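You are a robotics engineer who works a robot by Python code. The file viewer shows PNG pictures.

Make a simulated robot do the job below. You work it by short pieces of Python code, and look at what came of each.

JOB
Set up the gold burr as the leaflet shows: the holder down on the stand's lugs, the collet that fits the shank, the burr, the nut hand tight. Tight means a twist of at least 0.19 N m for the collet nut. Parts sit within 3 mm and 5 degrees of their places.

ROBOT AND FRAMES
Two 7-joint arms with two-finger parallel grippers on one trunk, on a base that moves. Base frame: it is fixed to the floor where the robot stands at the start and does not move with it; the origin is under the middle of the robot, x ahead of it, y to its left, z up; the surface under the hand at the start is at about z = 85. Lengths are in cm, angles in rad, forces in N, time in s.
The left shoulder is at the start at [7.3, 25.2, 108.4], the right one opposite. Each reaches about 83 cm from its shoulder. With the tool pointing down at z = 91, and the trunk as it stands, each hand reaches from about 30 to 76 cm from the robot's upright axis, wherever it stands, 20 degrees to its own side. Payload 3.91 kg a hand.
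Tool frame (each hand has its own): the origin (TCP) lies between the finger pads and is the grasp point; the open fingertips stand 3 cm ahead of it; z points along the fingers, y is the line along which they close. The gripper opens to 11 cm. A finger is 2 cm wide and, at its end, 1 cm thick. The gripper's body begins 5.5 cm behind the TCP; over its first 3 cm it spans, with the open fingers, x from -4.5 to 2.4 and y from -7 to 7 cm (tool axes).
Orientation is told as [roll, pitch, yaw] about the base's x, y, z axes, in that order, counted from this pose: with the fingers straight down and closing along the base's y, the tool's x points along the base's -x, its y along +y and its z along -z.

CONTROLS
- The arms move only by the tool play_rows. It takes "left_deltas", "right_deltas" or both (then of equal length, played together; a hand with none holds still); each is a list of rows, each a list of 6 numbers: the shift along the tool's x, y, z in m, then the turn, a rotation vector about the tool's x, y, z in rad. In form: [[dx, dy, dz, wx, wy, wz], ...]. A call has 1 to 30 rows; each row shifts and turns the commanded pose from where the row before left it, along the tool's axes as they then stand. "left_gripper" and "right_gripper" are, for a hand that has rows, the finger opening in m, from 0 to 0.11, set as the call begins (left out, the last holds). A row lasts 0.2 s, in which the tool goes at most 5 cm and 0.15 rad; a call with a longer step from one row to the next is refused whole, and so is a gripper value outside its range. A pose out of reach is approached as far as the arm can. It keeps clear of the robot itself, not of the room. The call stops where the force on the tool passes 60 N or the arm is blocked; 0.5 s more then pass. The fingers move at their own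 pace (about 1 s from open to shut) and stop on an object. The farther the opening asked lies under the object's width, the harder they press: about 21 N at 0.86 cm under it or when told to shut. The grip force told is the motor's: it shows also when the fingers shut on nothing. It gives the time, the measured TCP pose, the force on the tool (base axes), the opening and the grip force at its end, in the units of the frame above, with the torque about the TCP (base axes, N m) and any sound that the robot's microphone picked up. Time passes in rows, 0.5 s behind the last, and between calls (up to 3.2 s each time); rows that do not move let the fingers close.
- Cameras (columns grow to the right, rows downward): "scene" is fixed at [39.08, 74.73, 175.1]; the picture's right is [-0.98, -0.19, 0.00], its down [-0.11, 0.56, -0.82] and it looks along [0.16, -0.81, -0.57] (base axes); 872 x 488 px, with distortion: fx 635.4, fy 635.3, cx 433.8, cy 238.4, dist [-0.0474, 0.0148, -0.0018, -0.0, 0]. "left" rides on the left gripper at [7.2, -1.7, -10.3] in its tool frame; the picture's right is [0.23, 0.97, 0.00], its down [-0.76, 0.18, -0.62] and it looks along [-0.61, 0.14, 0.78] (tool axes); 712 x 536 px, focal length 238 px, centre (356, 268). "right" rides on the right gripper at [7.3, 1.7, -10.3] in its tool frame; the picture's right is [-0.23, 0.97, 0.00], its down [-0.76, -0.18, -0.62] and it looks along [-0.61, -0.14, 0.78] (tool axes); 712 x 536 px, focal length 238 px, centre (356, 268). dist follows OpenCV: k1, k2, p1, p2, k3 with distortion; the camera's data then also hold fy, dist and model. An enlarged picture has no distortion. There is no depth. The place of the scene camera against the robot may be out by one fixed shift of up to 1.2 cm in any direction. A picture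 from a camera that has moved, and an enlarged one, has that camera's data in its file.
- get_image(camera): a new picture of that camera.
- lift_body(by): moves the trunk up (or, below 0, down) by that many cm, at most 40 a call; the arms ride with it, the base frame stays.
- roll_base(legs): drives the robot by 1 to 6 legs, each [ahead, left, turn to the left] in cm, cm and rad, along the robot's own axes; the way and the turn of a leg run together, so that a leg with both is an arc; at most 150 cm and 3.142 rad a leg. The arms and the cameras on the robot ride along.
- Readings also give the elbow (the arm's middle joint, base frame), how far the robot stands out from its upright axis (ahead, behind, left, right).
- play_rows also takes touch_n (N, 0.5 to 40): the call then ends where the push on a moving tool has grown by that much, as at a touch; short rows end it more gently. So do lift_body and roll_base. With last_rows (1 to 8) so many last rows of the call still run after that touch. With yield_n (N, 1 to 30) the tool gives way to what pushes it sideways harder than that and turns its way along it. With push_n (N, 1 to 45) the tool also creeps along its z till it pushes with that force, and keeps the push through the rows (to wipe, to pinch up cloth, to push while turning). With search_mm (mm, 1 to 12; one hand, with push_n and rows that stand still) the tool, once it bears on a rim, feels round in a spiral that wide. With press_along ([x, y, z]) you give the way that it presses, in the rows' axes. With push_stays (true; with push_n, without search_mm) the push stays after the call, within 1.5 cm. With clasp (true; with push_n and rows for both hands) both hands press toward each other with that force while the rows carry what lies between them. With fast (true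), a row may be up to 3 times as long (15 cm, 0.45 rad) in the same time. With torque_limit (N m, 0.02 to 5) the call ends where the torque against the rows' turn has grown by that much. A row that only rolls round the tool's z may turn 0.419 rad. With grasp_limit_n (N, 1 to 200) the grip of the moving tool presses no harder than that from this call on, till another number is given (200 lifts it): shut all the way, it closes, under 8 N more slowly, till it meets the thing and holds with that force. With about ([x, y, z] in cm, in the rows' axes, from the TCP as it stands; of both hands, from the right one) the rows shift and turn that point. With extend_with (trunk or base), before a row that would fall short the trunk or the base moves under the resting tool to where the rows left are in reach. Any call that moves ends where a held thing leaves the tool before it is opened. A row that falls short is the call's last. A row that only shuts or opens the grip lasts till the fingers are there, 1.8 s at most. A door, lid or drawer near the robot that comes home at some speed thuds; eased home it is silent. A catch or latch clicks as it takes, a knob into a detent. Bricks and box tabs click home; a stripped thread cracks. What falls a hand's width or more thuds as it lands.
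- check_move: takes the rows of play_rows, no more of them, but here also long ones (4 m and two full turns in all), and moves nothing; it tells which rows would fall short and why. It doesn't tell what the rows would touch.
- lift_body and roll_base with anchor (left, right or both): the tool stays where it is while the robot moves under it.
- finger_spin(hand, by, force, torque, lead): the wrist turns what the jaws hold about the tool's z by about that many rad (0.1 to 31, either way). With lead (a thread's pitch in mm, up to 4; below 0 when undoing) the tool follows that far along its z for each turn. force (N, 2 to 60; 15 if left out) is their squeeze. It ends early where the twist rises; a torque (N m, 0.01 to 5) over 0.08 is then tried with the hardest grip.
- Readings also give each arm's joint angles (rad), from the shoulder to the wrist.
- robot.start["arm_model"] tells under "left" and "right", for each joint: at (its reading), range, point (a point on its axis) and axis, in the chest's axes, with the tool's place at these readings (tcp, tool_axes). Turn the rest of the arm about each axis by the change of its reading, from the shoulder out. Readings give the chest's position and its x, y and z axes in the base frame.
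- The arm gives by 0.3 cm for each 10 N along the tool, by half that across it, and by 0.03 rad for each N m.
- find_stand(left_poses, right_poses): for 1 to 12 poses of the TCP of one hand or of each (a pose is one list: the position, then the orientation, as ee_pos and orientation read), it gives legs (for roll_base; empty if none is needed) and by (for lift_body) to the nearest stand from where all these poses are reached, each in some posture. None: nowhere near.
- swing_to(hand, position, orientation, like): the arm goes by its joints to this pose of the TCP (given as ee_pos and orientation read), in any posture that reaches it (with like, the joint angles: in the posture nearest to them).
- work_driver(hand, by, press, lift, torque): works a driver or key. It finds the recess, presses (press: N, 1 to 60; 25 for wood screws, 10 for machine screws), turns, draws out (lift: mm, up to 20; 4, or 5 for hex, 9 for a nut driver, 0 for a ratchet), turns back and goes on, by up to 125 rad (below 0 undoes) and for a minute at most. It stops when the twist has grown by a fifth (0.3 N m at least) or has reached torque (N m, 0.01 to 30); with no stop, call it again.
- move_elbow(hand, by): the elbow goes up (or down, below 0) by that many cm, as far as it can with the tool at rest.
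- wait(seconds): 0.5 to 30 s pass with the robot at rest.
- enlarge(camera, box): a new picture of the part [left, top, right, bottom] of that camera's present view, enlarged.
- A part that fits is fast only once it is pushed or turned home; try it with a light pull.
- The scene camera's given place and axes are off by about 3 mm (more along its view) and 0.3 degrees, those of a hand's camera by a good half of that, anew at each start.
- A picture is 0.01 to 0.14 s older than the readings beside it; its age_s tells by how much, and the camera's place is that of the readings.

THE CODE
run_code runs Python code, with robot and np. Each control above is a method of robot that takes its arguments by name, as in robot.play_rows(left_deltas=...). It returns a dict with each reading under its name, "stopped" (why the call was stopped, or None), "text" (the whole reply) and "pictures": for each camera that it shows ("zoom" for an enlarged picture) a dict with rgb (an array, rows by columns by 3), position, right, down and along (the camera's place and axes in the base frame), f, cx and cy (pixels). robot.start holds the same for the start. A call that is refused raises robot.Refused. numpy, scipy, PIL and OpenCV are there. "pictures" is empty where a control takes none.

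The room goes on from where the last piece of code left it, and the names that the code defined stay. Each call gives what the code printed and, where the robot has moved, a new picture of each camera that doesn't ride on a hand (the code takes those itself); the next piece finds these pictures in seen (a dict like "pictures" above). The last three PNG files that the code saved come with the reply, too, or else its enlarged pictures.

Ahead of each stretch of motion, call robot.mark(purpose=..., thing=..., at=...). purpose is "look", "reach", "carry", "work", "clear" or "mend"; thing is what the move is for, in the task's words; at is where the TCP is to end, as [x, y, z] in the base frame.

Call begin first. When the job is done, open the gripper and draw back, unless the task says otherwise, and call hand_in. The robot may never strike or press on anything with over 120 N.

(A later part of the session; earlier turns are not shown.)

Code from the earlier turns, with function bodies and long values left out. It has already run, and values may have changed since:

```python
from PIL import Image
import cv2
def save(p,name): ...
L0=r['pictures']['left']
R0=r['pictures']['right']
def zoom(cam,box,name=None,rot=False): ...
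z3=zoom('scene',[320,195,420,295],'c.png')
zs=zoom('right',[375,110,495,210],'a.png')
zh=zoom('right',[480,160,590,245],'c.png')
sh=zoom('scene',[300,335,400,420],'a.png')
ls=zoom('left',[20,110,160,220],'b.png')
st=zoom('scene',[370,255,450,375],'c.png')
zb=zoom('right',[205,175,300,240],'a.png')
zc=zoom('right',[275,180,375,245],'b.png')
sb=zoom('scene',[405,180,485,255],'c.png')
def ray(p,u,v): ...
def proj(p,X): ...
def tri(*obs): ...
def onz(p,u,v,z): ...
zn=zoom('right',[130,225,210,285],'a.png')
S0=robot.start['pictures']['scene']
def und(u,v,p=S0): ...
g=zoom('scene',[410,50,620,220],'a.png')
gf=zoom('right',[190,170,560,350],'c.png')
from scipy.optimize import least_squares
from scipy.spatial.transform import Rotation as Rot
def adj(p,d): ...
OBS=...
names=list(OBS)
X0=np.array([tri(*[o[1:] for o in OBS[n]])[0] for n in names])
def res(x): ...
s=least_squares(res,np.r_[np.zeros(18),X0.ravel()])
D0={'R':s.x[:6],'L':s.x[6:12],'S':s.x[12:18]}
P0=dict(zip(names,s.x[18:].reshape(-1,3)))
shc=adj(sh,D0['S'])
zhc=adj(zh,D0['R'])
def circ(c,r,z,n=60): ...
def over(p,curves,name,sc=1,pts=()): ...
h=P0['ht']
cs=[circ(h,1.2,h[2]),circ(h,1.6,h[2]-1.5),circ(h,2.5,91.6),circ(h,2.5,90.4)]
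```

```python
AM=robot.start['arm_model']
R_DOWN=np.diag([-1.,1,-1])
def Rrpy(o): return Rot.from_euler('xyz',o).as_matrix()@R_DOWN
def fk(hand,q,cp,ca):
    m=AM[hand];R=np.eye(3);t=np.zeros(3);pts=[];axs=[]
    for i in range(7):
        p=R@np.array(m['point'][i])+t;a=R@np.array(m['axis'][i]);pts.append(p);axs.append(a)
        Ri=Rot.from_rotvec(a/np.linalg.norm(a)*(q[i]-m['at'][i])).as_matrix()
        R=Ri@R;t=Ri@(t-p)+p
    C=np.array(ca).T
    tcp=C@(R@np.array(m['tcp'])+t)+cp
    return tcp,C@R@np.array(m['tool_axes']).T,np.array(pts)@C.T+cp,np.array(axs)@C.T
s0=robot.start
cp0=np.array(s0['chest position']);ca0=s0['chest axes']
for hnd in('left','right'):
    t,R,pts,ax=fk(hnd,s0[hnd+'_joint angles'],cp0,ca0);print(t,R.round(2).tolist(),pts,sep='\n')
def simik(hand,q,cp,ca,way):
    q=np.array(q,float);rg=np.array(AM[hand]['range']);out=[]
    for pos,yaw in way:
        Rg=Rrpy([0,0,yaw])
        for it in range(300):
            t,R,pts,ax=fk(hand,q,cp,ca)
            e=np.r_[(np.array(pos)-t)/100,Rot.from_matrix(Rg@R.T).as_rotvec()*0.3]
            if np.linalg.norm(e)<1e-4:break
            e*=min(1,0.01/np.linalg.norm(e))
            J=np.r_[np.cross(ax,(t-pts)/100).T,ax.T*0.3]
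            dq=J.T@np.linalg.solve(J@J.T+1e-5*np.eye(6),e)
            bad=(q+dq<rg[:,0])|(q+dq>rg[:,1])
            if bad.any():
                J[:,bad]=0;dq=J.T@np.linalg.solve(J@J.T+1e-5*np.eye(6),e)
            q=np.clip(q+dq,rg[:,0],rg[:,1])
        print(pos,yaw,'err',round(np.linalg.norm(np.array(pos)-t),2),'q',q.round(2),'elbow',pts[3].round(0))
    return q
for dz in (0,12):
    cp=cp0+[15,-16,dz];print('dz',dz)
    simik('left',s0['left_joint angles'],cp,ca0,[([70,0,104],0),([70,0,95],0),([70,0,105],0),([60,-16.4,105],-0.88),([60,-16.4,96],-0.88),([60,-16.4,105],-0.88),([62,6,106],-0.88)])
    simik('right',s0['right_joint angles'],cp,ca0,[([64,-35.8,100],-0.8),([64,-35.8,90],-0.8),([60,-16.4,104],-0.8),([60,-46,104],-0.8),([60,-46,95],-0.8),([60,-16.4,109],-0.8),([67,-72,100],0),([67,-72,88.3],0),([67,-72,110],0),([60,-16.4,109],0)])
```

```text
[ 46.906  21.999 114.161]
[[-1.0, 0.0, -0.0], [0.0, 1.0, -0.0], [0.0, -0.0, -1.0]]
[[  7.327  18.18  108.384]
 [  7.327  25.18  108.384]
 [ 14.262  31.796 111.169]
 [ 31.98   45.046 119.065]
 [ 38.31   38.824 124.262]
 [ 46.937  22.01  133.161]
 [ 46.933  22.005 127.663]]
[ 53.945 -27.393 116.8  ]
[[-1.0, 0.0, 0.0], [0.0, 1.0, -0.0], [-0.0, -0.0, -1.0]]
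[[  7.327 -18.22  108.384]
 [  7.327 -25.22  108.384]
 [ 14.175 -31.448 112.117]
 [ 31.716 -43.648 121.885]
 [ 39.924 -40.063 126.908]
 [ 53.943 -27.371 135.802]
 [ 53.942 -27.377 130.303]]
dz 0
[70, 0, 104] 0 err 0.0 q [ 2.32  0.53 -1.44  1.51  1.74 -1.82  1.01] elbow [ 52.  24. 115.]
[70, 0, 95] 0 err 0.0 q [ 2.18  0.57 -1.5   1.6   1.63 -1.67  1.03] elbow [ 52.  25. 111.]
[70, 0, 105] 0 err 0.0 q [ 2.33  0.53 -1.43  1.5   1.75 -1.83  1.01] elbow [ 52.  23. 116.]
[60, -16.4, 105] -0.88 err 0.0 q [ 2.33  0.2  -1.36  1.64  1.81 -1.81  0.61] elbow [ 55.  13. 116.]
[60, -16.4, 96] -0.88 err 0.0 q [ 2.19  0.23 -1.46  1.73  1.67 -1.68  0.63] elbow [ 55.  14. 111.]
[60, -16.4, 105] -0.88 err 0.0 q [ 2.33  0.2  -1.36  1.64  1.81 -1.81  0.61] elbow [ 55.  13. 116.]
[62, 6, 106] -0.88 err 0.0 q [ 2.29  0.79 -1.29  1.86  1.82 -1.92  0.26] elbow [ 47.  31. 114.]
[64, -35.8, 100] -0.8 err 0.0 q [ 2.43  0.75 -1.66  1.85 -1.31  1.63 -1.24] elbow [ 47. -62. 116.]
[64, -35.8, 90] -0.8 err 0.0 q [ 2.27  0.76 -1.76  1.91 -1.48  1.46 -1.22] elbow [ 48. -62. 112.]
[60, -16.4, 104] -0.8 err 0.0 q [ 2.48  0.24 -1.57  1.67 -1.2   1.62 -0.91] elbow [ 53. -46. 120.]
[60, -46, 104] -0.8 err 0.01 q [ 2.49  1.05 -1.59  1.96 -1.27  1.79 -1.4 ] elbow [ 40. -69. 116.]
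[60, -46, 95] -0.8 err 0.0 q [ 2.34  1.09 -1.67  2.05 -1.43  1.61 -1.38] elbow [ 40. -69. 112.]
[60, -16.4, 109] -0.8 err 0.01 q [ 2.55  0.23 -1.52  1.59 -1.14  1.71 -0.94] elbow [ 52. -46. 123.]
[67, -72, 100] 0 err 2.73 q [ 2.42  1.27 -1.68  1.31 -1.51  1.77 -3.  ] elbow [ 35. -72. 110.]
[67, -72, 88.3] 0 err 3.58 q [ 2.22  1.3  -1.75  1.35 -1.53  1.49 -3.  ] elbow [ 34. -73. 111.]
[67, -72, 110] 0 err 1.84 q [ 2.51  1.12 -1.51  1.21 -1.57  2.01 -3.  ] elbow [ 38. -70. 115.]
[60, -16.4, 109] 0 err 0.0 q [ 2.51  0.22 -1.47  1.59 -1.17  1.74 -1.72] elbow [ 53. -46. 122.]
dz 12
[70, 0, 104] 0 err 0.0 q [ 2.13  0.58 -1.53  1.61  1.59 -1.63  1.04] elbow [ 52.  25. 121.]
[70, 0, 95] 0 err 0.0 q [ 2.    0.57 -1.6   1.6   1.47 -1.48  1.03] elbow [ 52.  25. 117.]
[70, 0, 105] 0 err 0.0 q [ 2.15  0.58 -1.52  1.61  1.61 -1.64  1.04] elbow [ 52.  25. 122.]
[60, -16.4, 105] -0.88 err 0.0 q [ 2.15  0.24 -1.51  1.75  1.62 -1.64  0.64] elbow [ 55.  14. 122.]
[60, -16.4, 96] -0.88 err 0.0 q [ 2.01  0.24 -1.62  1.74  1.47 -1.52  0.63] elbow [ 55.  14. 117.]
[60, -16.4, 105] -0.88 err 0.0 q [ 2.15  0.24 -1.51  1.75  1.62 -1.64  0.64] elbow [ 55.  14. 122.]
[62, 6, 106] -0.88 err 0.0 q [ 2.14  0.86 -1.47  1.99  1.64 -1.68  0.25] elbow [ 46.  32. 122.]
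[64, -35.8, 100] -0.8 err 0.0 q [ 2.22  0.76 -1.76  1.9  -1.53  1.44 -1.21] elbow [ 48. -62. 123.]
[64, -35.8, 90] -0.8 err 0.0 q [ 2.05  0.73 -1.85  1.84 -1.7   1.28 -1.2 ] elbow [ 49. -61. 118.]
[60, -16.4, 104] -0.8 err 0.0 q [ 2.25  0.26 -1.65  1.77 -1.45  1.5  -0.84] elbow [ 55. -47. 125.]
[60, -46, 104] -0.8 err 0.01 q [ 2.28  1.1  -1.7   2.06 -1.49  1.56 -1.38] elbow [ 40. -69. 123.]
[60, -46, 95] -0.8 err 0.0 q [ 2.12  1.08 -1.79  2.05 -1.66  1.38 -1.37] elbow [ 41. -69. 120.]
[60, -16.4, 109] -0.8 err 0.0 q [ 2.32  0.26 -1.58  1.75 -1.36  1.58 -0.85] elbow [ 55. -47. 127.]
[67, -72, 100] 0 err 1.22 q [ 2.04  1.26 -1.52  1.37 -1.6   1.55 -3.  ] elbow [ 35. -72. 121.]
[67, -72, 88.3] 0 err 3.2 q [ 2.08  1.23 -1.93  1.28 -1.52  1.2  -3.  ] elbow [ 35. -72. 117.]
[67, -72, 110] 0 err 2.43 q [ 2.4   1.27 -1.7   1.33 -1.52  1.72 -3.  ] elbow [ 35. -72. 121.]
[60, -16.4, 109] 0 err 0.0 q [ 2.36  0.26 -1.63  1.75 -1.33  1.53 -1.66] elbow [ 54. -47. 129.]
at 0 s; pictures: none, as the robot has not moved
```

```python
robot.mark(purpose='reach',thing='holder',at=[70,0,95.2])
r=robot.lift_body(by=12,anchor='both');print(r['text']);last=r
```

```text
time: 2.5
left_ee_pos: [46.96, 21.9, 114.16]
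left_orientation: [-0.002, 0.002, 0.001]
left_contact_force: [0.2, 0.1, -0.7]
left_wrist_torque: [0.01, 0.0, -0.02]
left_width: 10.99
left_gripper_force: 0.0
left_joint angles: [2.101, 0.777, -1.511, 1.785, 1.778, -1.745, 1.031]
left_elbow: [29.06, 46.34, 127.25]
right_ee_pos: [53.99, -27.29, 116.85]
right_orientation: [-0.001, 0.001, 0.002]
right_contact_force: [0.4, 0.5, 0.6]
right_wrist_torque: [0.02, -0.02, -0.01]
right_width: 10.99
right_gripper_force: 0.1
right_joint angles: [2.217, 0.721, -1.663, 1.429, -1.337, 1.738, -2.426]
right_elbow: [29.61, -44.98, 129.68]
trunk travel left (down, up): [-46.8, 4.6]
robot x, y, heading: [0.07, 0.02, -0.002]
stands out: [59.3, 28.0, 53.2, 52.0]
chest position: [1.82, -0.01, 121.86]
chest axes: [[0.9531, 0.0, -0.3027], [0.0, 1.0, 0.0], [0.3027, 0.0, 0.9531]]
at 3 s; pictures: scene
```

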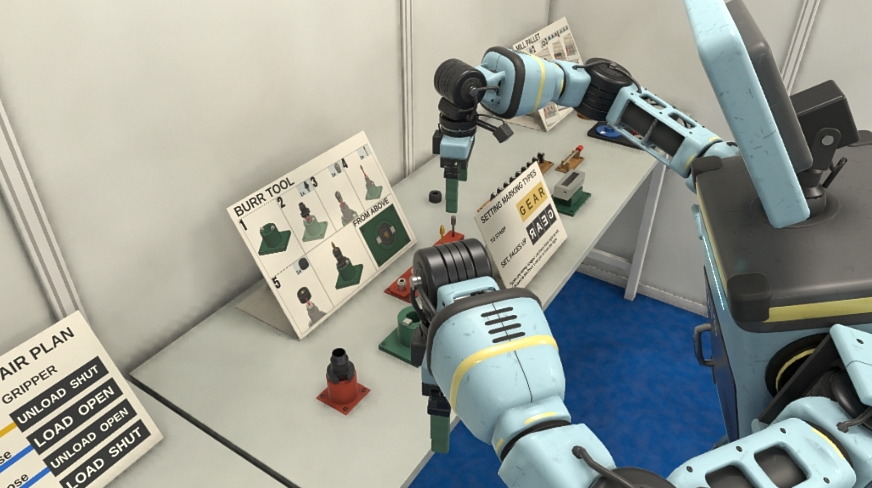

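```python
S1=seen['scene']
def ony(p,u,v,y):
    o,d=ray(p,u,v);return (o+d*(y-o[1])/d[1]).round(2)
print(ony(S0,*und(733,315),17),ony(S0,*und(735,440),14),ony(S0,*und(696,345),0))
print([onz(L0,u,0,0) for u in (100,200,300,356)])
cp=np.array(last['chest position'])+[17,-17,0];ca=last['chest axes']
simik('left',last['left_joint angles'],cp,ca,[([70,0,104],0),([70,0,95],0),([70,0,105],0),([60,-16.4,105],-0.88),([60,-16.4,96],-0.88),([60,-16.4,105],-0.88),([62,6,106],-0.88)])
simik('right',last['right_joint angles'],cp,ca,[([64,-35.8,100],-1.2),([64,-35.8,90],-1.2),([60,-16.4,104],-0.4),([60,-46,104],-1.2),([60,-46,95],-1.2),([60,-16.4,109],-0.4),([67,-72,100],-0.8),([67,-72,88.3],-0.8),([67,-72,110],-0.8),([60,-16.4,109],-0.4)])
def pose(hand,r=None):
    r=r or last
    return np.array(r[hand+'_ee_pos'],float),Rrpy(r[hand+'_orientation'])
def delta(p0,R0_,p1,R1):
    return list(R0_.T@(np.array(p1)-p0)/100)+list(Rot.from_matrix(R0_.T@R1).as_rotvec())
p,R=pose('right')
print(robot.check_move(right_deltas=[delta(p,R,[67-17,-72.2+17,88.3],Rrpy([0,0,-0.8]))])['text'])
```

```text
[ 16.68  17.   128.84] [  9.65  14.   105.09] [ 13.72   0.   108.7 ]
[array([ 39.27, -73.13,   0.  ]), array([ 31.2, -38.6,   0. ]), array([23.14, -4.13,  0.  ]), array([18.64, 15.15,  0.  ])]
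[70, 0, 104] 0 err 0.01 q [ 1.94  0.57 -1.6   1.55  1.62 -1.57  0.97] elbow [ 50.  24. 123.]
[70, 0, 95] 0 err 0.0 q [ 1.8   0.56 -1.67  1.52  1.51 -1.43  0.97] elbow [ 50.  23. 119.]
[70, 0, 105] 0 err 0.0 q [ 1.95  0.57 -1.59  1.55  1.63 -1.59  0.97] elbow [ 50.  24. 123.]
[60, -16.4, 105] -0.88 err 0.0 q [ 1.95  0.26 -1.57  1.72  1.64 -1.58  0.58] elbow [ 54.  14. 123.]
[60, -16.4, 96] -0.88 err 0.0 q [ 1.81  0.25 -1.68  1.7   1.49 -1.46  0.58] elbow [ 54.  14. 119.]
[60, -16.4, 105] -0.88 err 0.0 q [ 1.95  0.26 -1.57  1.72  1.64 -1.58  0.58] elbow [ 54.  14. 123.]
[62, 6, 106] -0.88 err 0.0 q [ 1.96  0.86 -1.56  1.93  1.65 -1.62  0.19] elbow [ 45.  31. 123.]
[64, -35.8, 100] -1.2 err 0.0 q [ 2.03  0.7  -1.83  1.83 -1.5   1.38 -0.83] elbow [ 48. -61. 125.]
[64, -35.8, 90] -1.2 err 0.0 q [ 1.86  0.66 -1.92  1.76 -1.66  1.22 -0.82] elbow [ 49. -60. 120.]
[60, -16.4, 104] -0.4 err 0.0 q [ 2.04  0.21 -1.71  1.69 -1.42  1.45 -1.29] elbow [ 53. -46. 126.]
[60, -46, 104] -1.2 err 0.0 q [ 2.13  1.03 -1.82  2.01 -1.47  1.49 -0.99] elbow [ 40. -69. 125.]
[60, -46, 95] -1.2 err 0.0 q [ 1.97  1.01 -1.91  1.98 -1.63  1.31 -0.97] elbow [ 41. -69. 122.]
[60, -16.4, 109] -0.4 err 0.0 q [ 2.12  0.22 -1.65  1.67 -1.34  1.52 -1.31] elbow [ 53. -46. 129.]
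[67, -72, 100] -0.8 err 0.0 q [ 2.    1.17 -1.82  1.27 -1.49  1.45 -2.25] elbow [ 36. -72. 122.]
[67, -72, 88.3] -0.8 err 0.01 q [ 1.77  1.1  -1.87  1.16 -1.46  1.19 -2.29] elbow [ 38. -71. 118.]
[67, -72, 110] -0.8 err 0.01 q [ 2.17  1.15 -1.76  1.24 -1.48  1.68 -2.26] elbow [ 36. -71. 125.]
[60, -16.4, 109] -0.4 err 0.0 q [ 2.13  0.22 -1.66  1.67 -1.33  1.51 -1.31] elbow [ 53. -46. 129.]
every row is in reach
at 3 s; pictures: scene
```

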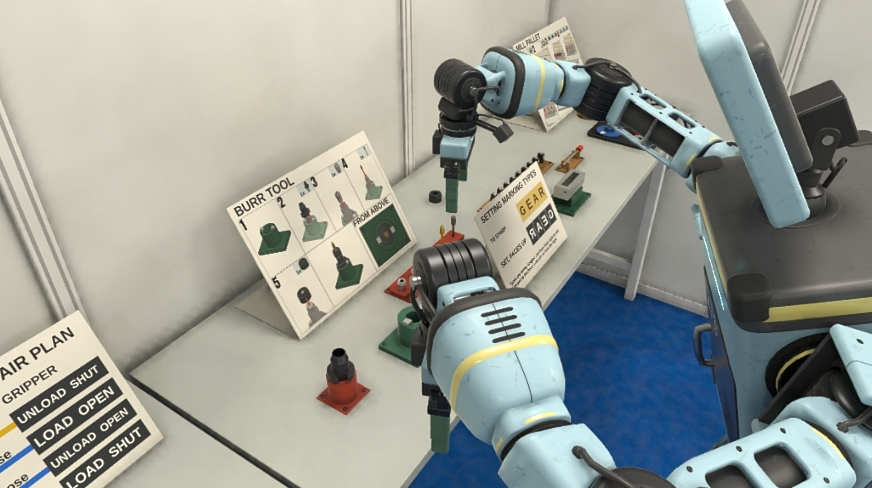

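```python
robot.mark(purpose='reach',thing='holder',at=[70,0,95.2])
r=robot.roll_base(legs=[[17,-17,0]]);print(r['text']);last=r
L1=robot.get_image(camera='left')['pictures']['left'];save(L1,'a.png')
R1=robot.get_image(camera='right')['pictures']['right'];save(R1,'b.png')
```

```text
time: 5.2
left_ee_pos: [63.67, 4.79, 114.16]
left_orientation: [-0.003, 0.0, -0.004]
left_contact_force: [-0.1, -0.2, 0.4]
left_wrist_torque: [0.0, 0.03, 0.0]
left_width: 10.99
left_gripper_force: 0.1
left_joint angles: [2.103, 0.777, -1.51, 1.785, 1.778, -1.747, 1.031]
left_elbow: [45.94, 29.47, 127.25]
right_ee_pos: [70.52, -44.65, 116.89]
right_orientation: [0.0, -0.001, -0.005]
right_contact_force: [0.5, -0.3, -0.6]
right_wrist_torque: [0.01, -0.02, 0.01]
right_width: 10.99
right_gripper_force: 0.0
right_joint angles: [2.22, 0.723, -1.663, 1.431, -1.335, 1.738, -2.424]
right_elbow: [46.05, -62.29, 130.12]
trunk travel left (down, up): [-46.8, 4.7]
robot x, y, heading: [16.56, -16.89, -0.005]
stands out: [59.2, 28.0, 53.2, 52.0]
chest position: [18.7, -17.15, 121.8]
chest axes: [[0.9532, -0.0039, -0.3024], [0.004, 1.0, -0.0002], [0.3024, -0.001, 0.9532]]
at 5 s; pictures: scene, a.png, b.png
```

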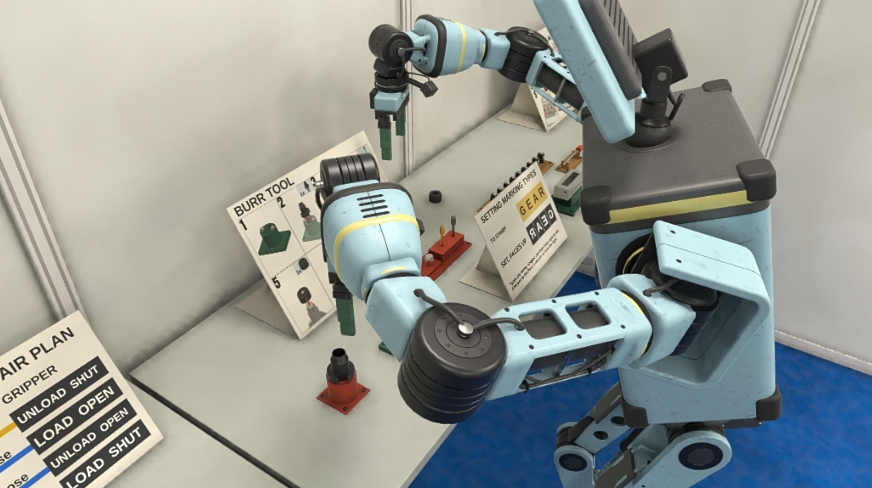

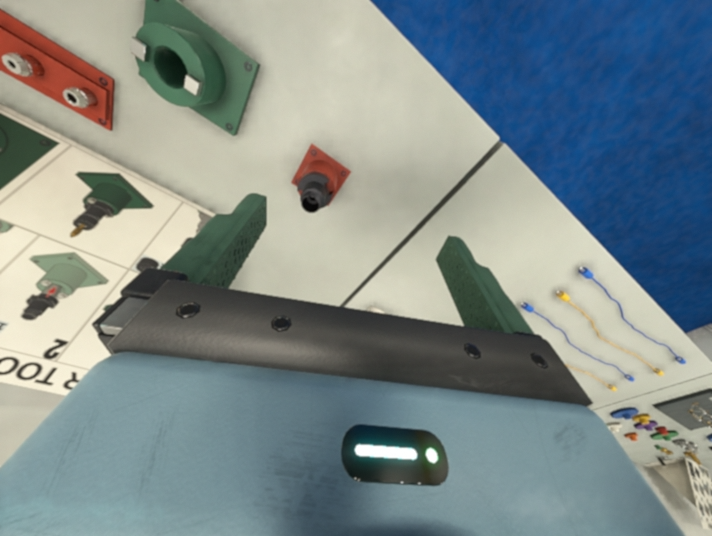

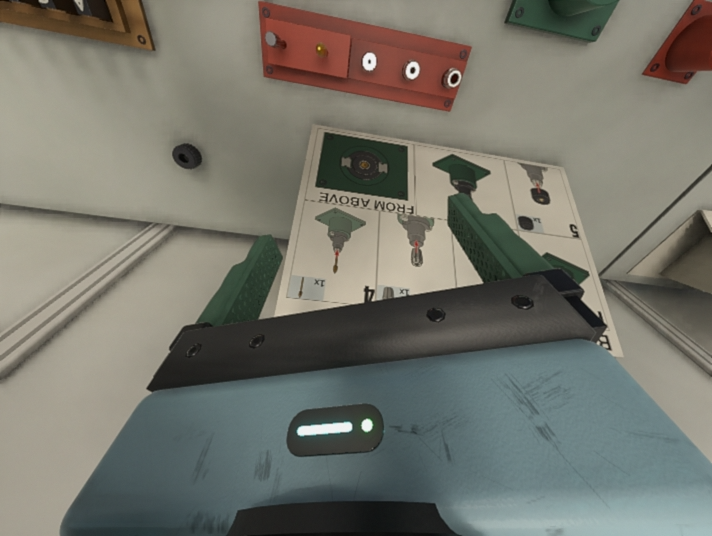

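```python
l1h=zoom('left',[265,135,383,224],'a.png')
l1s=zoom('left',[110,20,270,140],'b.png')
l1t=zoom('left',[0,35,130,135],'c.png')
rd1=last
```

```text
at 5 s; pictures: a.png, b.png, c.png
```

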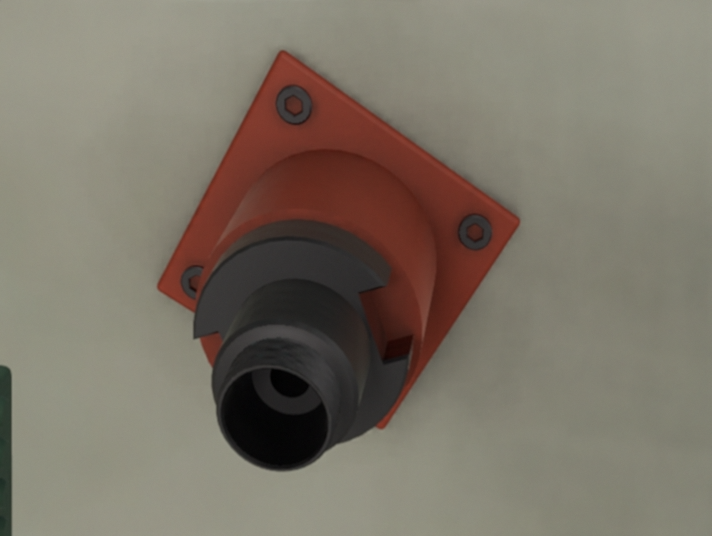

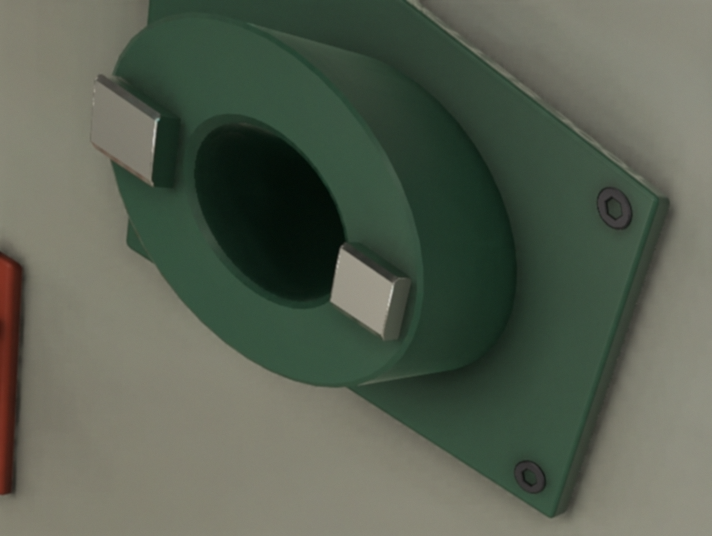

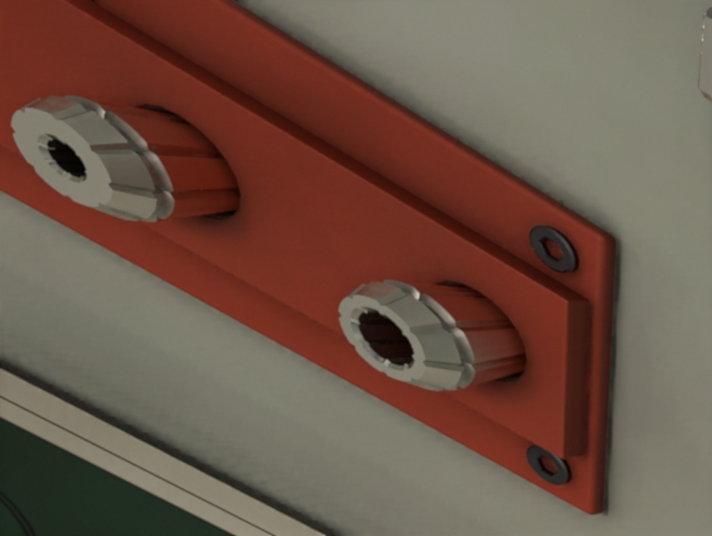

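```python
r1c=zoom('right',[355,30,480,120],'a.png')
r1b=zoom('right',[250,0,370,90],'b.png')
r1n=zoom('right',[130,112,248,201],'c.png')
```

```text
at 5 s; pictures: a.png, b.png, c.png
```

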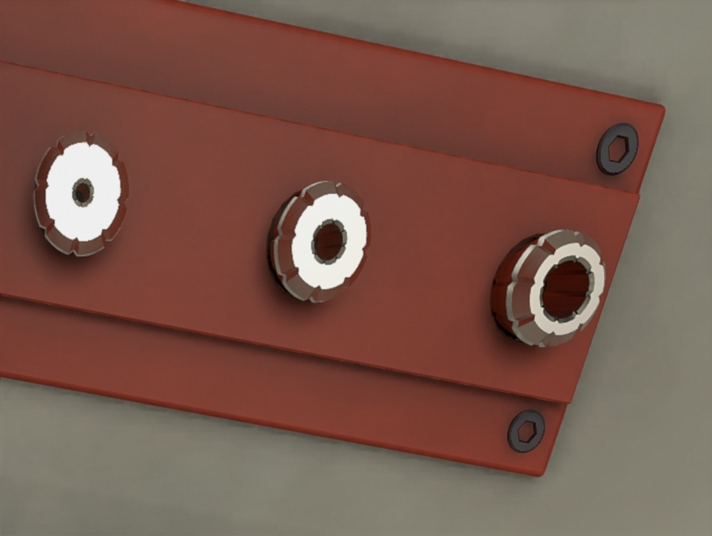

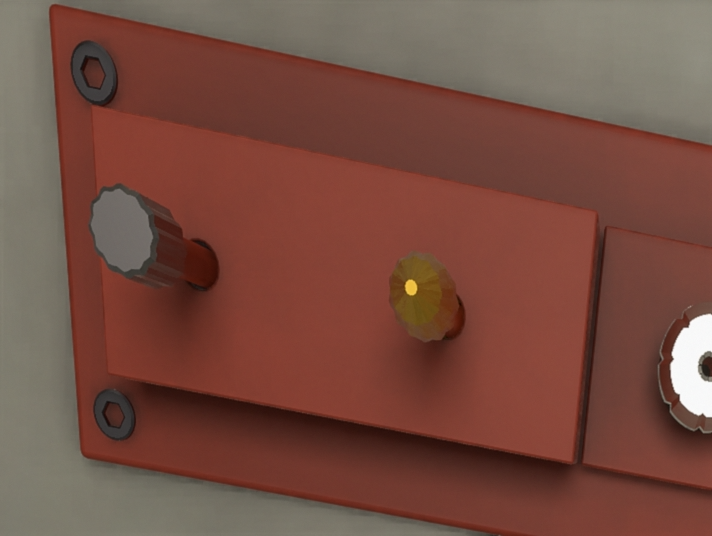

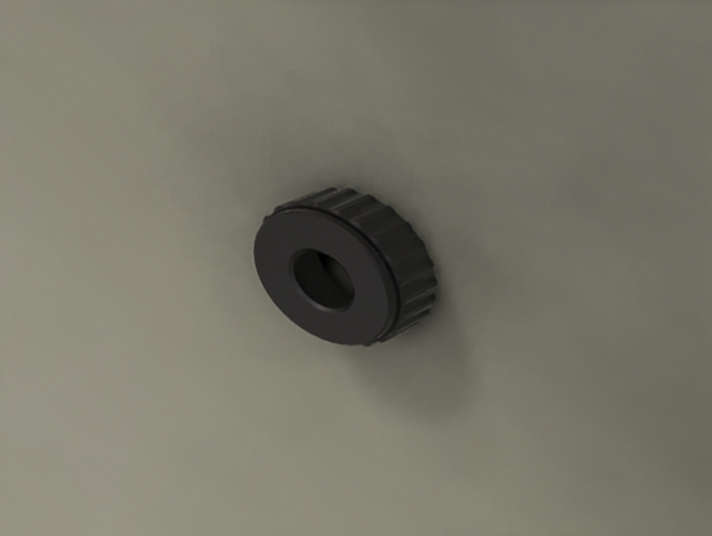

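```python
s1t=zoom('scene',[400,205,500,287],'a.png')
r1l=zoom('right',[280,190,460,310],'b.png',rot=True)
r1l2=zoom('right',[310,120,500,210],'c.png',rot=True)
```

```text
at 5 s; pictures: a.png, b.png, c.png
```

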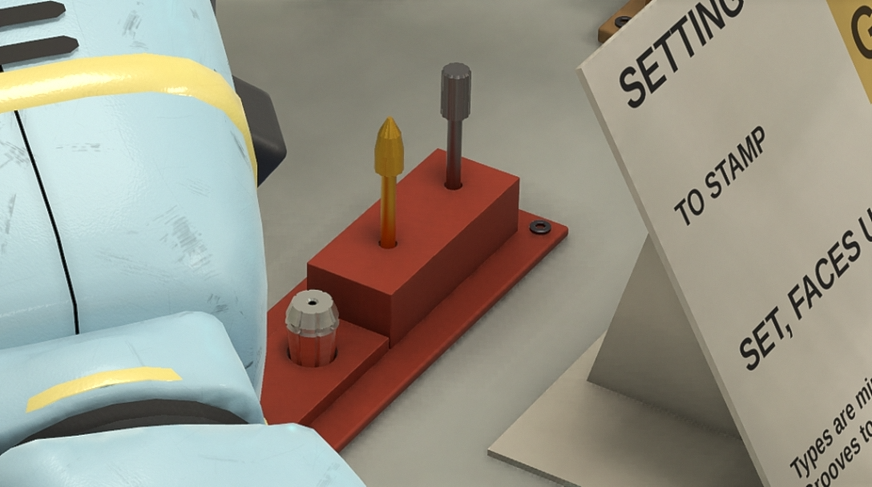

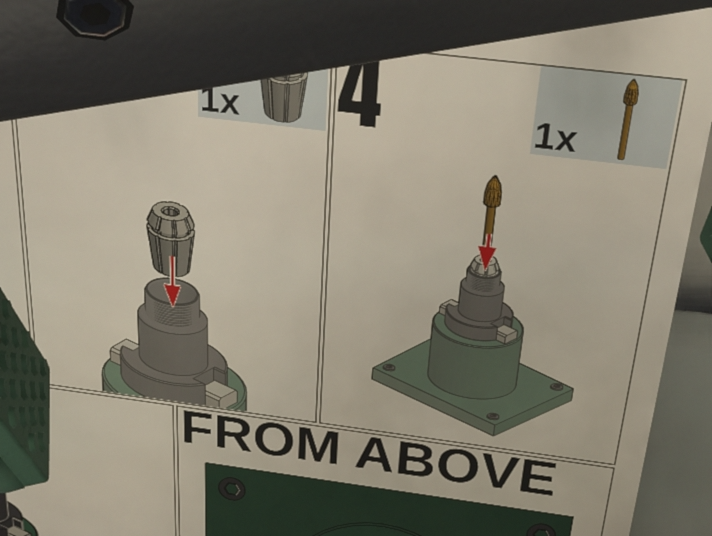

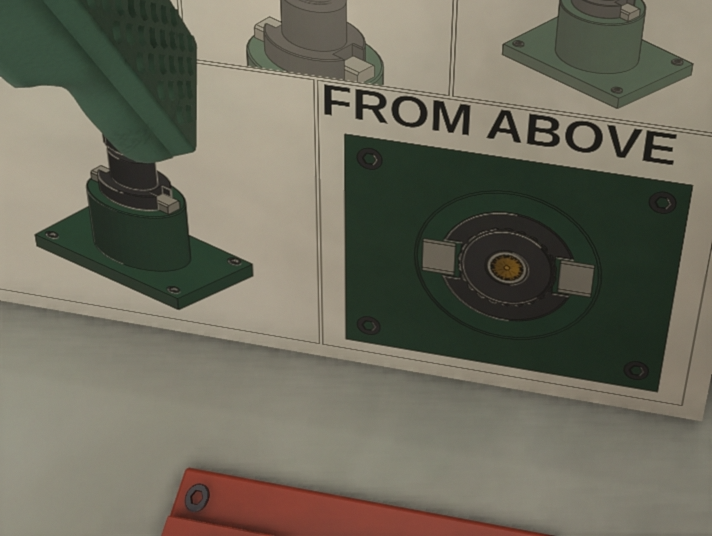

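```python
def camM(p): return np.array([p['right'],p['down'],p['along']]).T
def adj2(p,c,n):
    # c: fixed error in camera axes; n: reading noise of this pose in base axes
    M=camM(p);M2=Rot.from_rotvec(n[3:]).as_matrix()@M@Rot.from_rotvec(c[3:]).as_matrix()
    q=dict(p);lever=-12.6*p['along']
    q['position']=p['position']+M@c[:3]+n[:3]+np.cross(n[3:],lever)
    q['right'],q['down'],q['along']=M2.T
    return q
def key(c,p): return (c,)+tuple(np.round(p['position'],2))
def add(n,*o): OBS.setdefault(n,[]).extend(o)
add('c1',('L',l1h,294,104.5));add('c2',('L',l1h,475,231.5));add('ht',('L',l1h,275,419))
add('c3',('R',zh,141,304),('L',l1h,197.5,282))
add('s2',('L',l1s,614.5,208));add('s3',('L',l1s,529.5,476.5));add('lA',('L',l1s,124,129));add('lB',('L',l1s,363,292))
add('t1',('L',l1t,553.5,249),('R',r1c,617.5,149));add('t2',('L',l1t,548,464),('R',r1c,526,431))
add('cb',('L',l1t,382,337),('R',r1c,566.5,289));add('cm',('L',l1t,62,157),('R',r1c,329.5,241.5),('R',zc,338,300))
add('cs',('R',r1c,83,192),('R',zc,116,269),('S',s1t,312,301))
add('gt',('R',r1b,411,287.5),('S',s1t,390,118));add('yt',('R',r1b,121,229),('S',s1t,456,70))
add('t3',('R',r1b,94,73),('R',zb,97.5,63.5),('S',s1t,540,226));add('nt',('R',r1n,322,279))
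add('gh',('R',zb,411,267),('S',s1t,388,243));add('yh',('R',zb,189,236),('S',s1t,453,185),('R',r1b,200,265))
add('k1',('L',l1h,387,285),('R',zh,504,246),('S',sh,424,237));add('k2',('L',l1h,407,357),('R',zh,522,293),('S',sh,371,249))
add('k3',('L',l1h,194,339),('R',zh,307,359))
CAL={c:np.zeros(6) for c in 'LRS'};NOI={};PT={}
def bundle(show=True):
    names=list(OBS);keys=sorted({key(c,p) for n in names for c,p,u,v in OBS[n] if c!='S'})
    X0=np.array([PT.get(n,tri(*[o[1:] for o in OBS[n]])[0]) for n in names]);nk=len(keys)
    def unpack(x):
        return dict(zip('LRS',x[:18].reshape(3,6))),dict(zip(keys,x[18:18+6*nk].reshape(-1,6))),x[18+6*nk:].reshape(-1,3)
    def res(x):
        C,N,X=unpack(x);r=[];cache={}
        for n,Xi in zip(names,X):
            for c,p,u,v in OBS[n]:
                if id(p) not in cache: cache[id(p)]=adj2(p,C[c],N.get(key(c,p),np.zeros(6)))
                r+=list((proj(cache[id(p)],Xi)-[u,v])/1.0)
        for c in 'RL': r+=list(C[c][:3]/0.12)+list(C[c][3:]/0.002)
        r+=list(C['S'][:3]/0.7)+list(C['S'][3:]/0.004)
        for k in keys: r+=list(N[k][:3]/0.035)+list(N[k][3:]/0.001)
        return np.array(r)
    s=least_squares(res,np.r_[np.ravel([CAL[c] for c in 'LRS']),np.ravel([NOI.get(k,np.zeros(6)) for k in keys]),X0.ravel()],x_scale='jac',loss='soft_l1',f_scale=2)
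    C,N,X=unpack(s.x);CAL.update(C);NOI.update(N);PT.update(zip(names,X))
    sd=np.sqrt(np.diag(np.linalg.inv(s.jac.T@s.jac)));Cs,Ns,Xs=unpack(sd)
    print('cost',s.cost,'dof',len(s.fun)-len(s.x))
    for c in 'LRS':print(c,C[c][:3],C[c][3:]*1000,'sd',Cs[c][:3])
    i=0
    for n,xs in zip(names,Xs):
        m=2*len(OBS[n])
        if show: print(n,PT[n],xs,np.abs(s.fun[i:i+m]).max().round(1))
        i+=m
    if show:
        for k in keys: print(k[0],np.array(k[1:]),N[k][:3],N[k][3:]*1000)
def cor(c,p): return adj2(p,CAL[c],NOI.get(key(c,p),np.zeros(6)))
bundle()
p=cor('R',r1c);z=PT['cm'][2]
for a,b in (((76,192),(90,192)),((315,241),(344,241)),((543,289),(590,289))): print('bore',np.linalg.norm(onz(p,*a,z)-onz(p,*b,z)))
p=cor('S',s1t);d=(PT['gh']-p['position'])@p['along'];print('cm/px',d/p['f'],s1t['rgb'][200,376:402,0],s1t['rgb'][200,376:402,1])
k=PT['k1']-PT['k3'];print('slot',np.degrees(np.arctan2(k[1],k[0])));k=PT['k2']-PT['k1'];print(np.degrees(np.arctan2(k[1],k[0]))+90,np.linalg.norm(k))
for a,b in(('lA','lB'),('s1','s2'),('t3','t1'),('c1','c2')):
    k=PT[b]-PT[a];print(a,b,np.degrees(np.arctan2(k[1],k[0])),np.linalg.norm(k))
print((PT['lA']+PT['lB'])/2,(PT['s1']+PT['s3'])/2,(PT['c2']+PT['c3'])/2)
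```

```text
cost 34.072067043290815 dof 81
L [-0.083 -0.064  0.201] [-0.228  0.698 -0.415] sd [0.104 0.099 0.135]
R [ 0.036  0.048 -0.23 ] [0.073 3.353 0.565] sd [0.102 0.098 0.137]
S [ 0.125  0.327 -0.517] [-1.548  2.728 -6.704] sd [0.26  0.266 0.318]
s1 [ 54.589 -19.438  86.496] [0.123 0.111 0.155] 0.8
s2 [58.37  -9.996 86.556] [0.122 0.11  0.152] 0.7
s3 [ 65.591 -12.909  86.539] [0.126 0.111 0.156] 1.2
lA [ 59.097 -18.48   92.577] [0.12  0.107 0.146] 4.0
lB [ 61.    -13.854  92.577] [0.12  0.106 0.144] 0.8
c1 [66.393 -1.205 85.691] [0.127 0.114 0.164] 0.4
c2 [68.393  3.787 85.747] [0.129 0.118 0.168] 0.6
ht [69.898  0.274 96.028] [0.125 0.11  0.149] 0.5
gt [ 60.07  -45.778  94.286] [0.126 0.121 0.153] 1.3
yt [ 58.194 -50.416  93.851] [0.128 0.127 0.158] 0.6
cb [ 66.165 -30.496  88.765] [0.126 0.114 0.153] 0.9
nt [ 66.639 -71.403  87.233] [0.149 0.21  0.217] 0.4
t1 [ 64.086 -28.449  85.774] [0.127 0.115 0.158] 0.5
t2 [ 69.079 -30.457  85.756] [0.13  0.117 0.159] 0.7
c3 [71.368 -3.22  85.723] [0.133 0.115 0.172] 0.5
cm [ 64.125 -35.572  88.761] [0.127 0.117 0.155] 0.6
cs [ 62.09  -40.662  88.752] [0.128 0.121 0.16 ] 1.0
t3 [ 54.728 -51.799  85.737] [0.134 0.138 0.175] 0.5
gh [ 60.056 -45.771  88.321] [0.133 0.138 0.179] 0.5
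yh [ 58.204 -50.385  88.305] [0.131 0.133 0.169] 0.5
k1 [68.051  1.92  92.05 ] [0.125 0.113 0.156] 2.4
k2 [69.518  2.689 92.081] [0.127 0.113 0.156] 1.5
k3 [70.26  -2.163 92.018] [0.128 0.111 0.157] 0.4
L [ 39.71  20.45 124.73] [-0.011 -0.008 -0.02 ] [ 0.292  0.984 -0.434]
L [ 56.39   3.17 124.61] [0.017 0.002 0.006] [-0.148 -1.097  0.692]
R [ 46.72 -25.62 127.26] [0.024 0.026 0.012] [ 1.051 -0.652  0.102]
R [ 63.36 -42.75 127.14] [-0.03  -0.021  0.002] [-0.372  0.572  0.17 ]
bore 0.2983286778035252
bore 0.6356099432828257
bore 1.0478549517943805
cm/px 0.039871694360889554 [154 153 137 126 135 148 141 130 122 117 116 121 127 130 131 130 126 124 122 132 140 143 146 147 147 148] [136 119  84  63  77 102 100  85  69  59  58  67  79  88  92  92  88  84  76  74  66  60  60  60  60  61]
slot 118.41686159802495
117.66295261618284 1.6567708690059664
lA lB 67.63585389816174 5.0017056502577555
s1 s2 68.17699240391093 10.171327198257943
t3 t1 68.15954299401577 25.155249373193794
c1 c2 68.1693948088774 5.378096409156083
[ 60.048 -16.167  92.577] [ 60.09  -16.174  86.518] [69.881  0.284 85.735]
at 5 s; pictures: none, as the robot has not moved
```

```python
from scipy.spatial.transform import Slerp
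from scipy.ndimage import gaussian_filter1d
def path_rows(hand,way,ori,n=None,v=2.6,w=0.1,rspan=(0,1),smooth=1.5):
    p0,Ra=pose(hand);Rb=Rrpy(ori) if np.ndim(ori)==1 else ori
    W=np.array([p0]+[np.array(x,float) for x in way]);s=np.r_[0,np.cumsum(np.linalg.norm(np.diff(W,axis=0),axis=1))];Lt=max(s[-1],1e-6)
    ss=np.linspace(0,Lt,400);D=np.c_[[np.interp(ss,s,W[:,i]) for i in range(3)]].T
    if len(way)>1:
        k=399;E=np.r_[2*D[0]-D[k:0:-1],D,2*D[-1]-D[-2::-1]];D=gaussian_filter1d(E,smooth/Lt*400,axis=0)[k:k+400]
    ang=np.linalg.norm(Rot.from_matrix(Ra.T@Rb).as_rotvec())/(rspan[1]-rspan[0])
    n=n or int(min(30,max(2,np.ceil(Lt/v),np.ceil(ang/w))))
    t=np.linspace(0,1,n+1);e=0.3*t+0.7*(3*t**2-2*t**3)
    sl=Slerp([0,1],Rot.from_matrix([Ra,Rb]))
    Ps=np.c_[[np.interp(e*Lt,ss,D[:,i]) for i in range(3)]].T
    Rs=sl(np.clip((e-rspan[0])/(rspan[1]-rspan[0]),0,1)).as_matrix()
    return [delta(Ps[i],Rs[i],Ps[i+1],Rs[i+1]) for i in range(n)]
def show(hand,r=None):
    r=r or last
    print(hand,'t',r['time'],'pos',r[hand+'_ee_pos'],'ori',r[hand+'_orientation'],'F',r[hand+'_contact_force'],'T',r[hand+'_wrist_torque'],'w',r[hand+'_width'],'g',r[hand+'_gripper_force'],'elbow',r[hand+'_elbow'],'q',r[hand+'_joint angles'],'stopped',r['stopped'])
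    for k in r:
        if k not in robot.start: print('  ',k,r[k])
def play(hand,rows,grip=None,**kw):
    global last
    a={hand+'_deltas':[[float(x) for x in r] for r in rows]}
    if grip is not None:a[hand+'_gripper']=grip
    last=robot.play_rows(**a,**kw);show(hand);return last
def go(hand,way,ori,grip=None,n=None,v=2.6,w=0.1,rspan=(0,1),still=0,**kw):
    return play(hand,path_rows(hand,way,ori,n,v,w,rspan)+[[0]*6]*still,grip,**kw)
def zoom_at(cam,X,half=60,name=None):
    p=robot.get_image(camera=cam)['pictures'][cam];u,v=proj(p,X);H,W=p['rgb'].shape[:2];hv=half*H/W
    u=np.clip(u,half,W-half);v=np.clip(v,hv,H-hv)
    return zoom(cam,[int(round(u-half)),int(round(v-hv)),int(round(u+half)),int(round(v+hv))],name)
robot.mark(purpose='reach',thing='holder',at=[69.9,0.25,95.4])
r=go('left',[[69.9,0.25,101.0]],[0,0,0],grip=0.06)
print(list(r['pictures']))
l2h=zoom_at('left',[69.9,0.25,92],75,'a.png')
L2=robot.get_image(camera='left')['pictures']['left'];save(L2,'b.png')
s2h=zoom_at('scene',[69.9,0.25,96],80,'c.png')
```

```text
left t 6.8 pos [69.8, 0.07, 100.91] ori [0.0, 0.003, -0.003] F [-0.2, -0.1, -0.1] T [-0.01, 0.02, 0.03] w 5.94 g 0.0 elbow [50.14, 23.93, 121.12] q [1.878, 0.585, -1.616, 1.552, 1.576, -1.529, 0.967] stopped None
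   left joints allow a turn about the tool's z of [3.84, -1.92]
[]
at 7 s; pictures: scene, a.png, b.png, c.png
```

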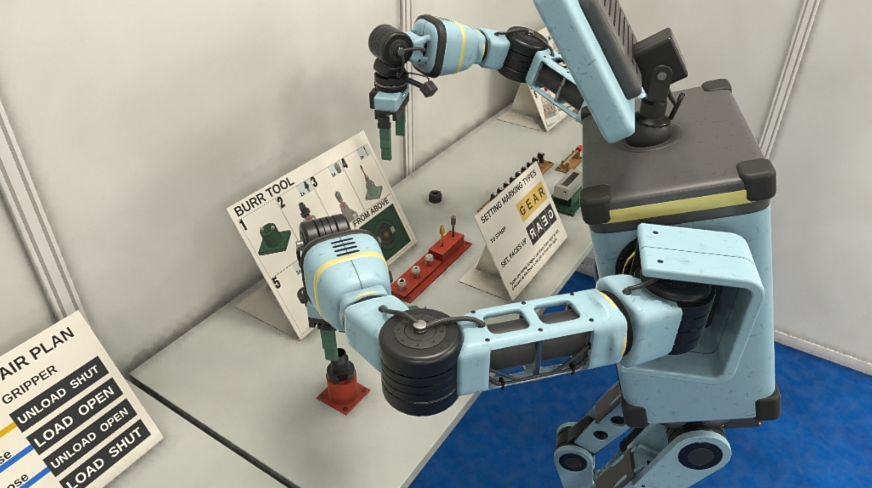

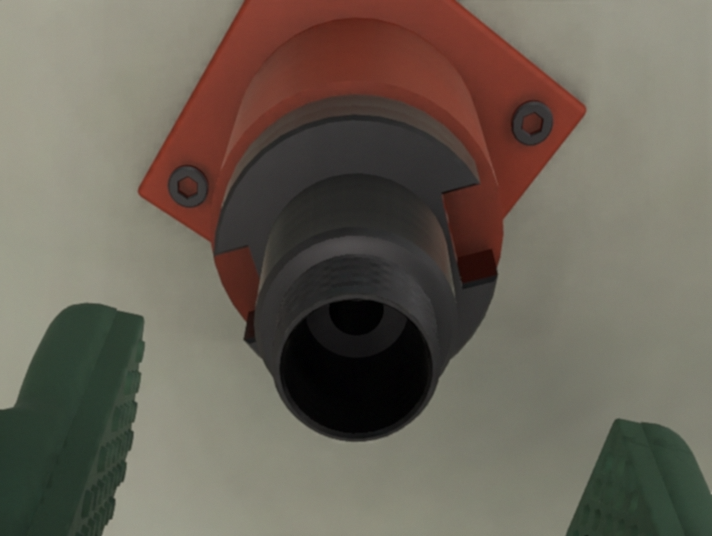

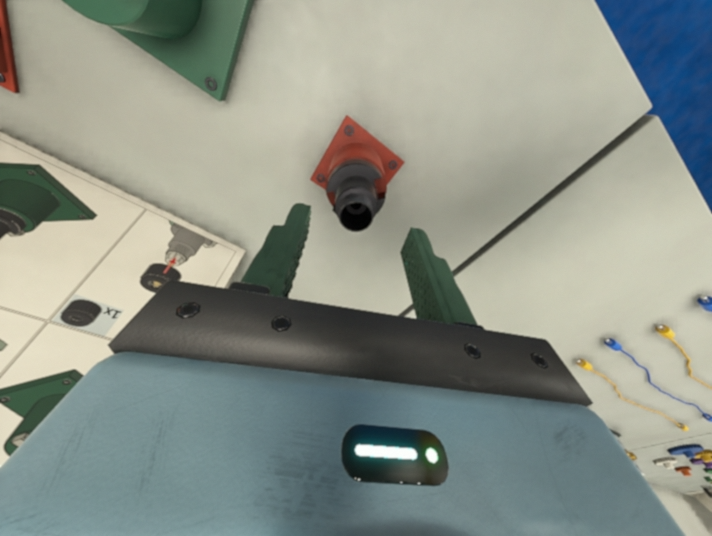

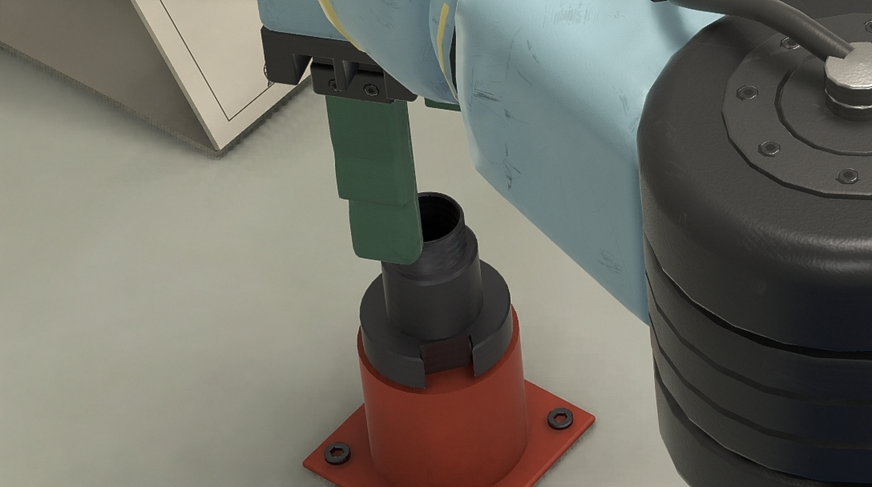

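```python
add('c2',('L',l2h,532,123));add('c3',('L',l2h,188.5,186));add('k1',('L',l2h,480,182));add('k2',('L',l2h,497,279));add('k3',('L',l2h,215,254))
add('ht',('L',l2h,356,369.5))
bundle()
def toolpts(hand,pts,r=None):
    p,R=pose(hand,r);return np.array(pts,float)@R.T+p
def fingers(hand,r=None):
    r=r or last;w=r[hand+'_width']/2;out=[]
    for s in(-1,1):
        out+=[[x,s*w,3] for x in np.linspace(-1,1,11)]+[[x,s*w,z] for x in(-1,1) for z in np.linspace(0,3,16)]
    return toolpts(hand,out,r)
h=PT['ht']
cs=[circ(h,1.2,h[2]),circ(h,2.47,PT['k1'][2]),fingers('left')]
over(cor('L',l2h),cs,'a.png',1.5);over(cor('S',s2h),cs,'b.png',1.5)
```

```text
cost 37.437843915085196 dof 93
L [-0.063 -0.058  0.226] [ 0.179 -0.142 -0.485] sd [0.1   0.096 0.142]
R [ 0.014  0.049 -0.244] [0.145 2.779 0.545] sd [0.099 0.096 0.142]
S [ 0.092  0.354 -0.535] [-1.161  3.157 -6.66 ] sd [0.258 0.262 0.303]
s1 [ 54.574 -19.475  86.494] [0.121 0.104 0.154] 0.8
s2 [ 58.361 -10.031  86.546] [0.121 0.104 0.15 ] 0.8
s3 [ 65.582 -12.948  86.532] [0.123 0.104 0.154] 1.2
lA [ 59.086 -18.515  92.573] [0.119 0.1   0.147] 3.9
lB [ 60.992 -13.888  92.57 ] [0.119 0.1   0.144] 0.7
c1 [66.388 -1.243 85.679] [0.124 0.108 0.158] 0.4
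c2 [68.388  3.744 85.731] [0.125 0.112 0.16 ] 0.5
ht [69.894  0.232 96.017] [0.122 0.104 0.145] 0.7
gt [ 60.046 -45.815  94.302] [0.123 0.113 0.154] 1.4
yt [ 58.168 -50.453  93.87 ] [0.125 0.119 0.159] 0.5
cb [ 66.146 -30.538  88.772] [0.123 0.105 0.152] 0.9
nt [ 66.604 -71.445  87.261] [0.144 0.201 0.217] 0.4
t1 [ 64.068 -28.492  85.78 ] [0.124 0.106 0.157] 0.5
t2 [ 69.06  -30.501  85.763] [0.126 0.108 0.158] 0.8
c3 [71.365 -3.258 85.709] [0.127 0.107 0.162] 0.5
cm [ 64.104 -35.613  88.774] [0.124 0.108 0.155] 0.6
cs [ 62.067 -40.702  88.765] [0.125 0.111 0.161] 0.9
t3 [ 54.7   -51.839  85.756] [0.13  0.128 0.176] 0.5
gh [ 60.032 -45.812  88.335] [0.13  0.129 0.179] 0.5
yh [ 58.178 -50.424  88.323] [0.128 0.124 0.17 ] 0.6
k1 [68.041  1.897 92.036] [0.122 0.107 0.152] 1.9
k2 [69.533  2.662 92.073] [0.124 0.108 0.151] 1.6
k3 [70.25  -2.203 92.01 ] [0.124 0.104 0.15 ] 0.6
L [ 39.71  20.45 124.73] [-0.014 -0.011 -0.02 ] [ 0.211  1.05  -0.56 ]
L [ 56.39   3.17 124.61] [ 0.012 -0.021  0.005] [-0.326 -1.009  0.577]
L [ 62.49  -1.44 111.37] [ 0.008  0.029 -0.   ] [ 0.05  -0.045  0.089]
R [ 46.72 -25.62 127.26] [0.026 0.027 0.011] [ 1.066 -0.66   0.094]
R [ 63.36 -42.75 127.14] [-0.033 -0.024  0.003] [-0.424  0.613  0.148]
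at 7 s; pictures: a.png, b.png
```

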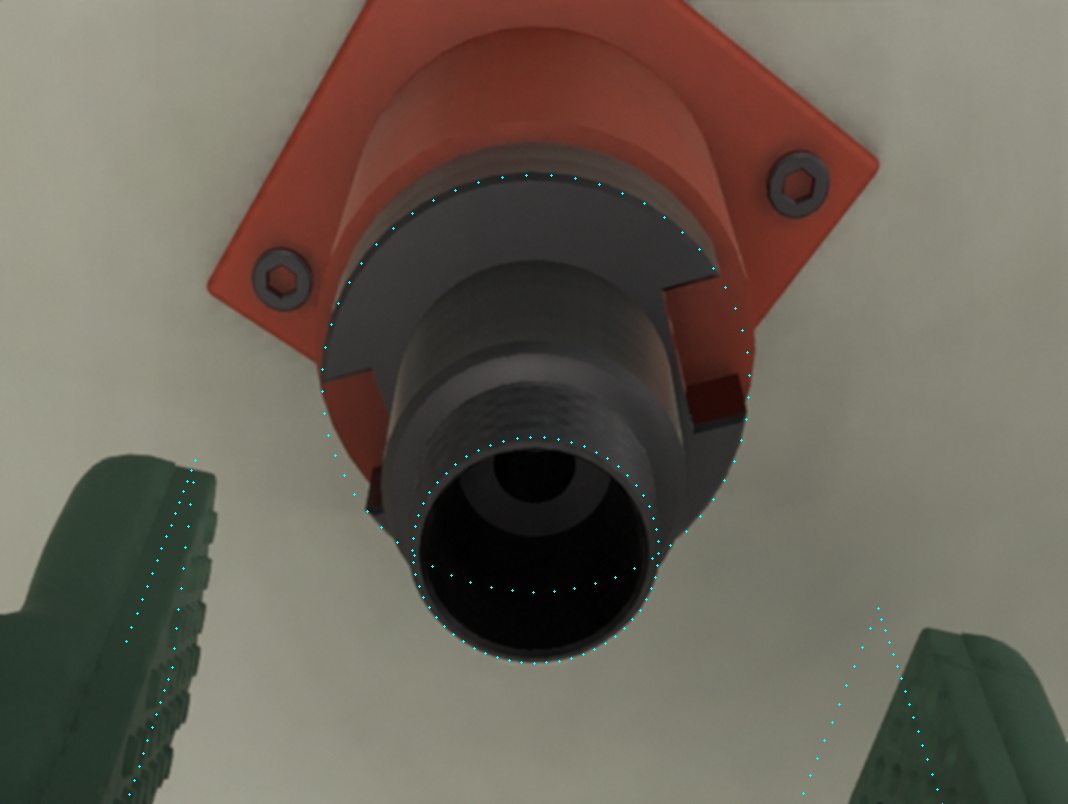

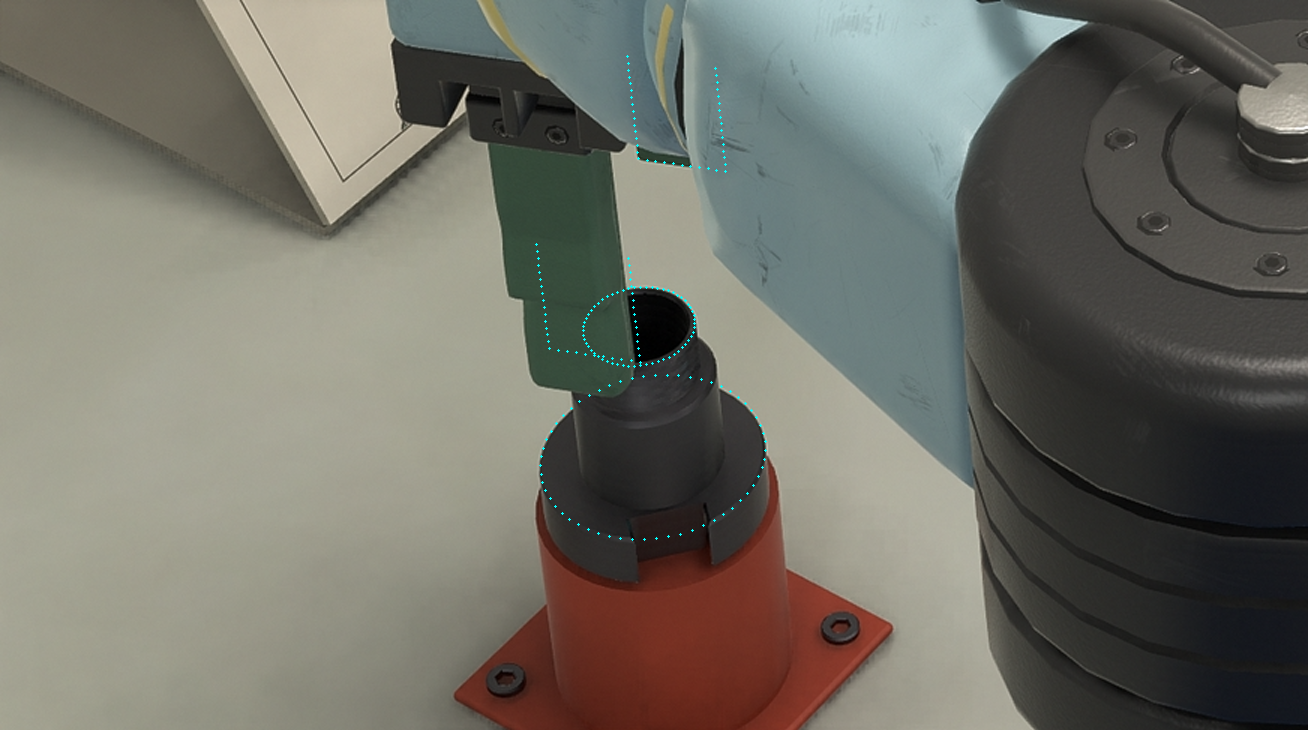

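```python
rd2=last
lg1=zoom('left',[160,250,320,370],'a.png');lg2=zoom('left',[430,290,590,410],'b.png')
rg3=zoom('right',[255,150,465,300],'c.png')
```

```text
at 7 s; pictures: a.png, b.png, c.png
```

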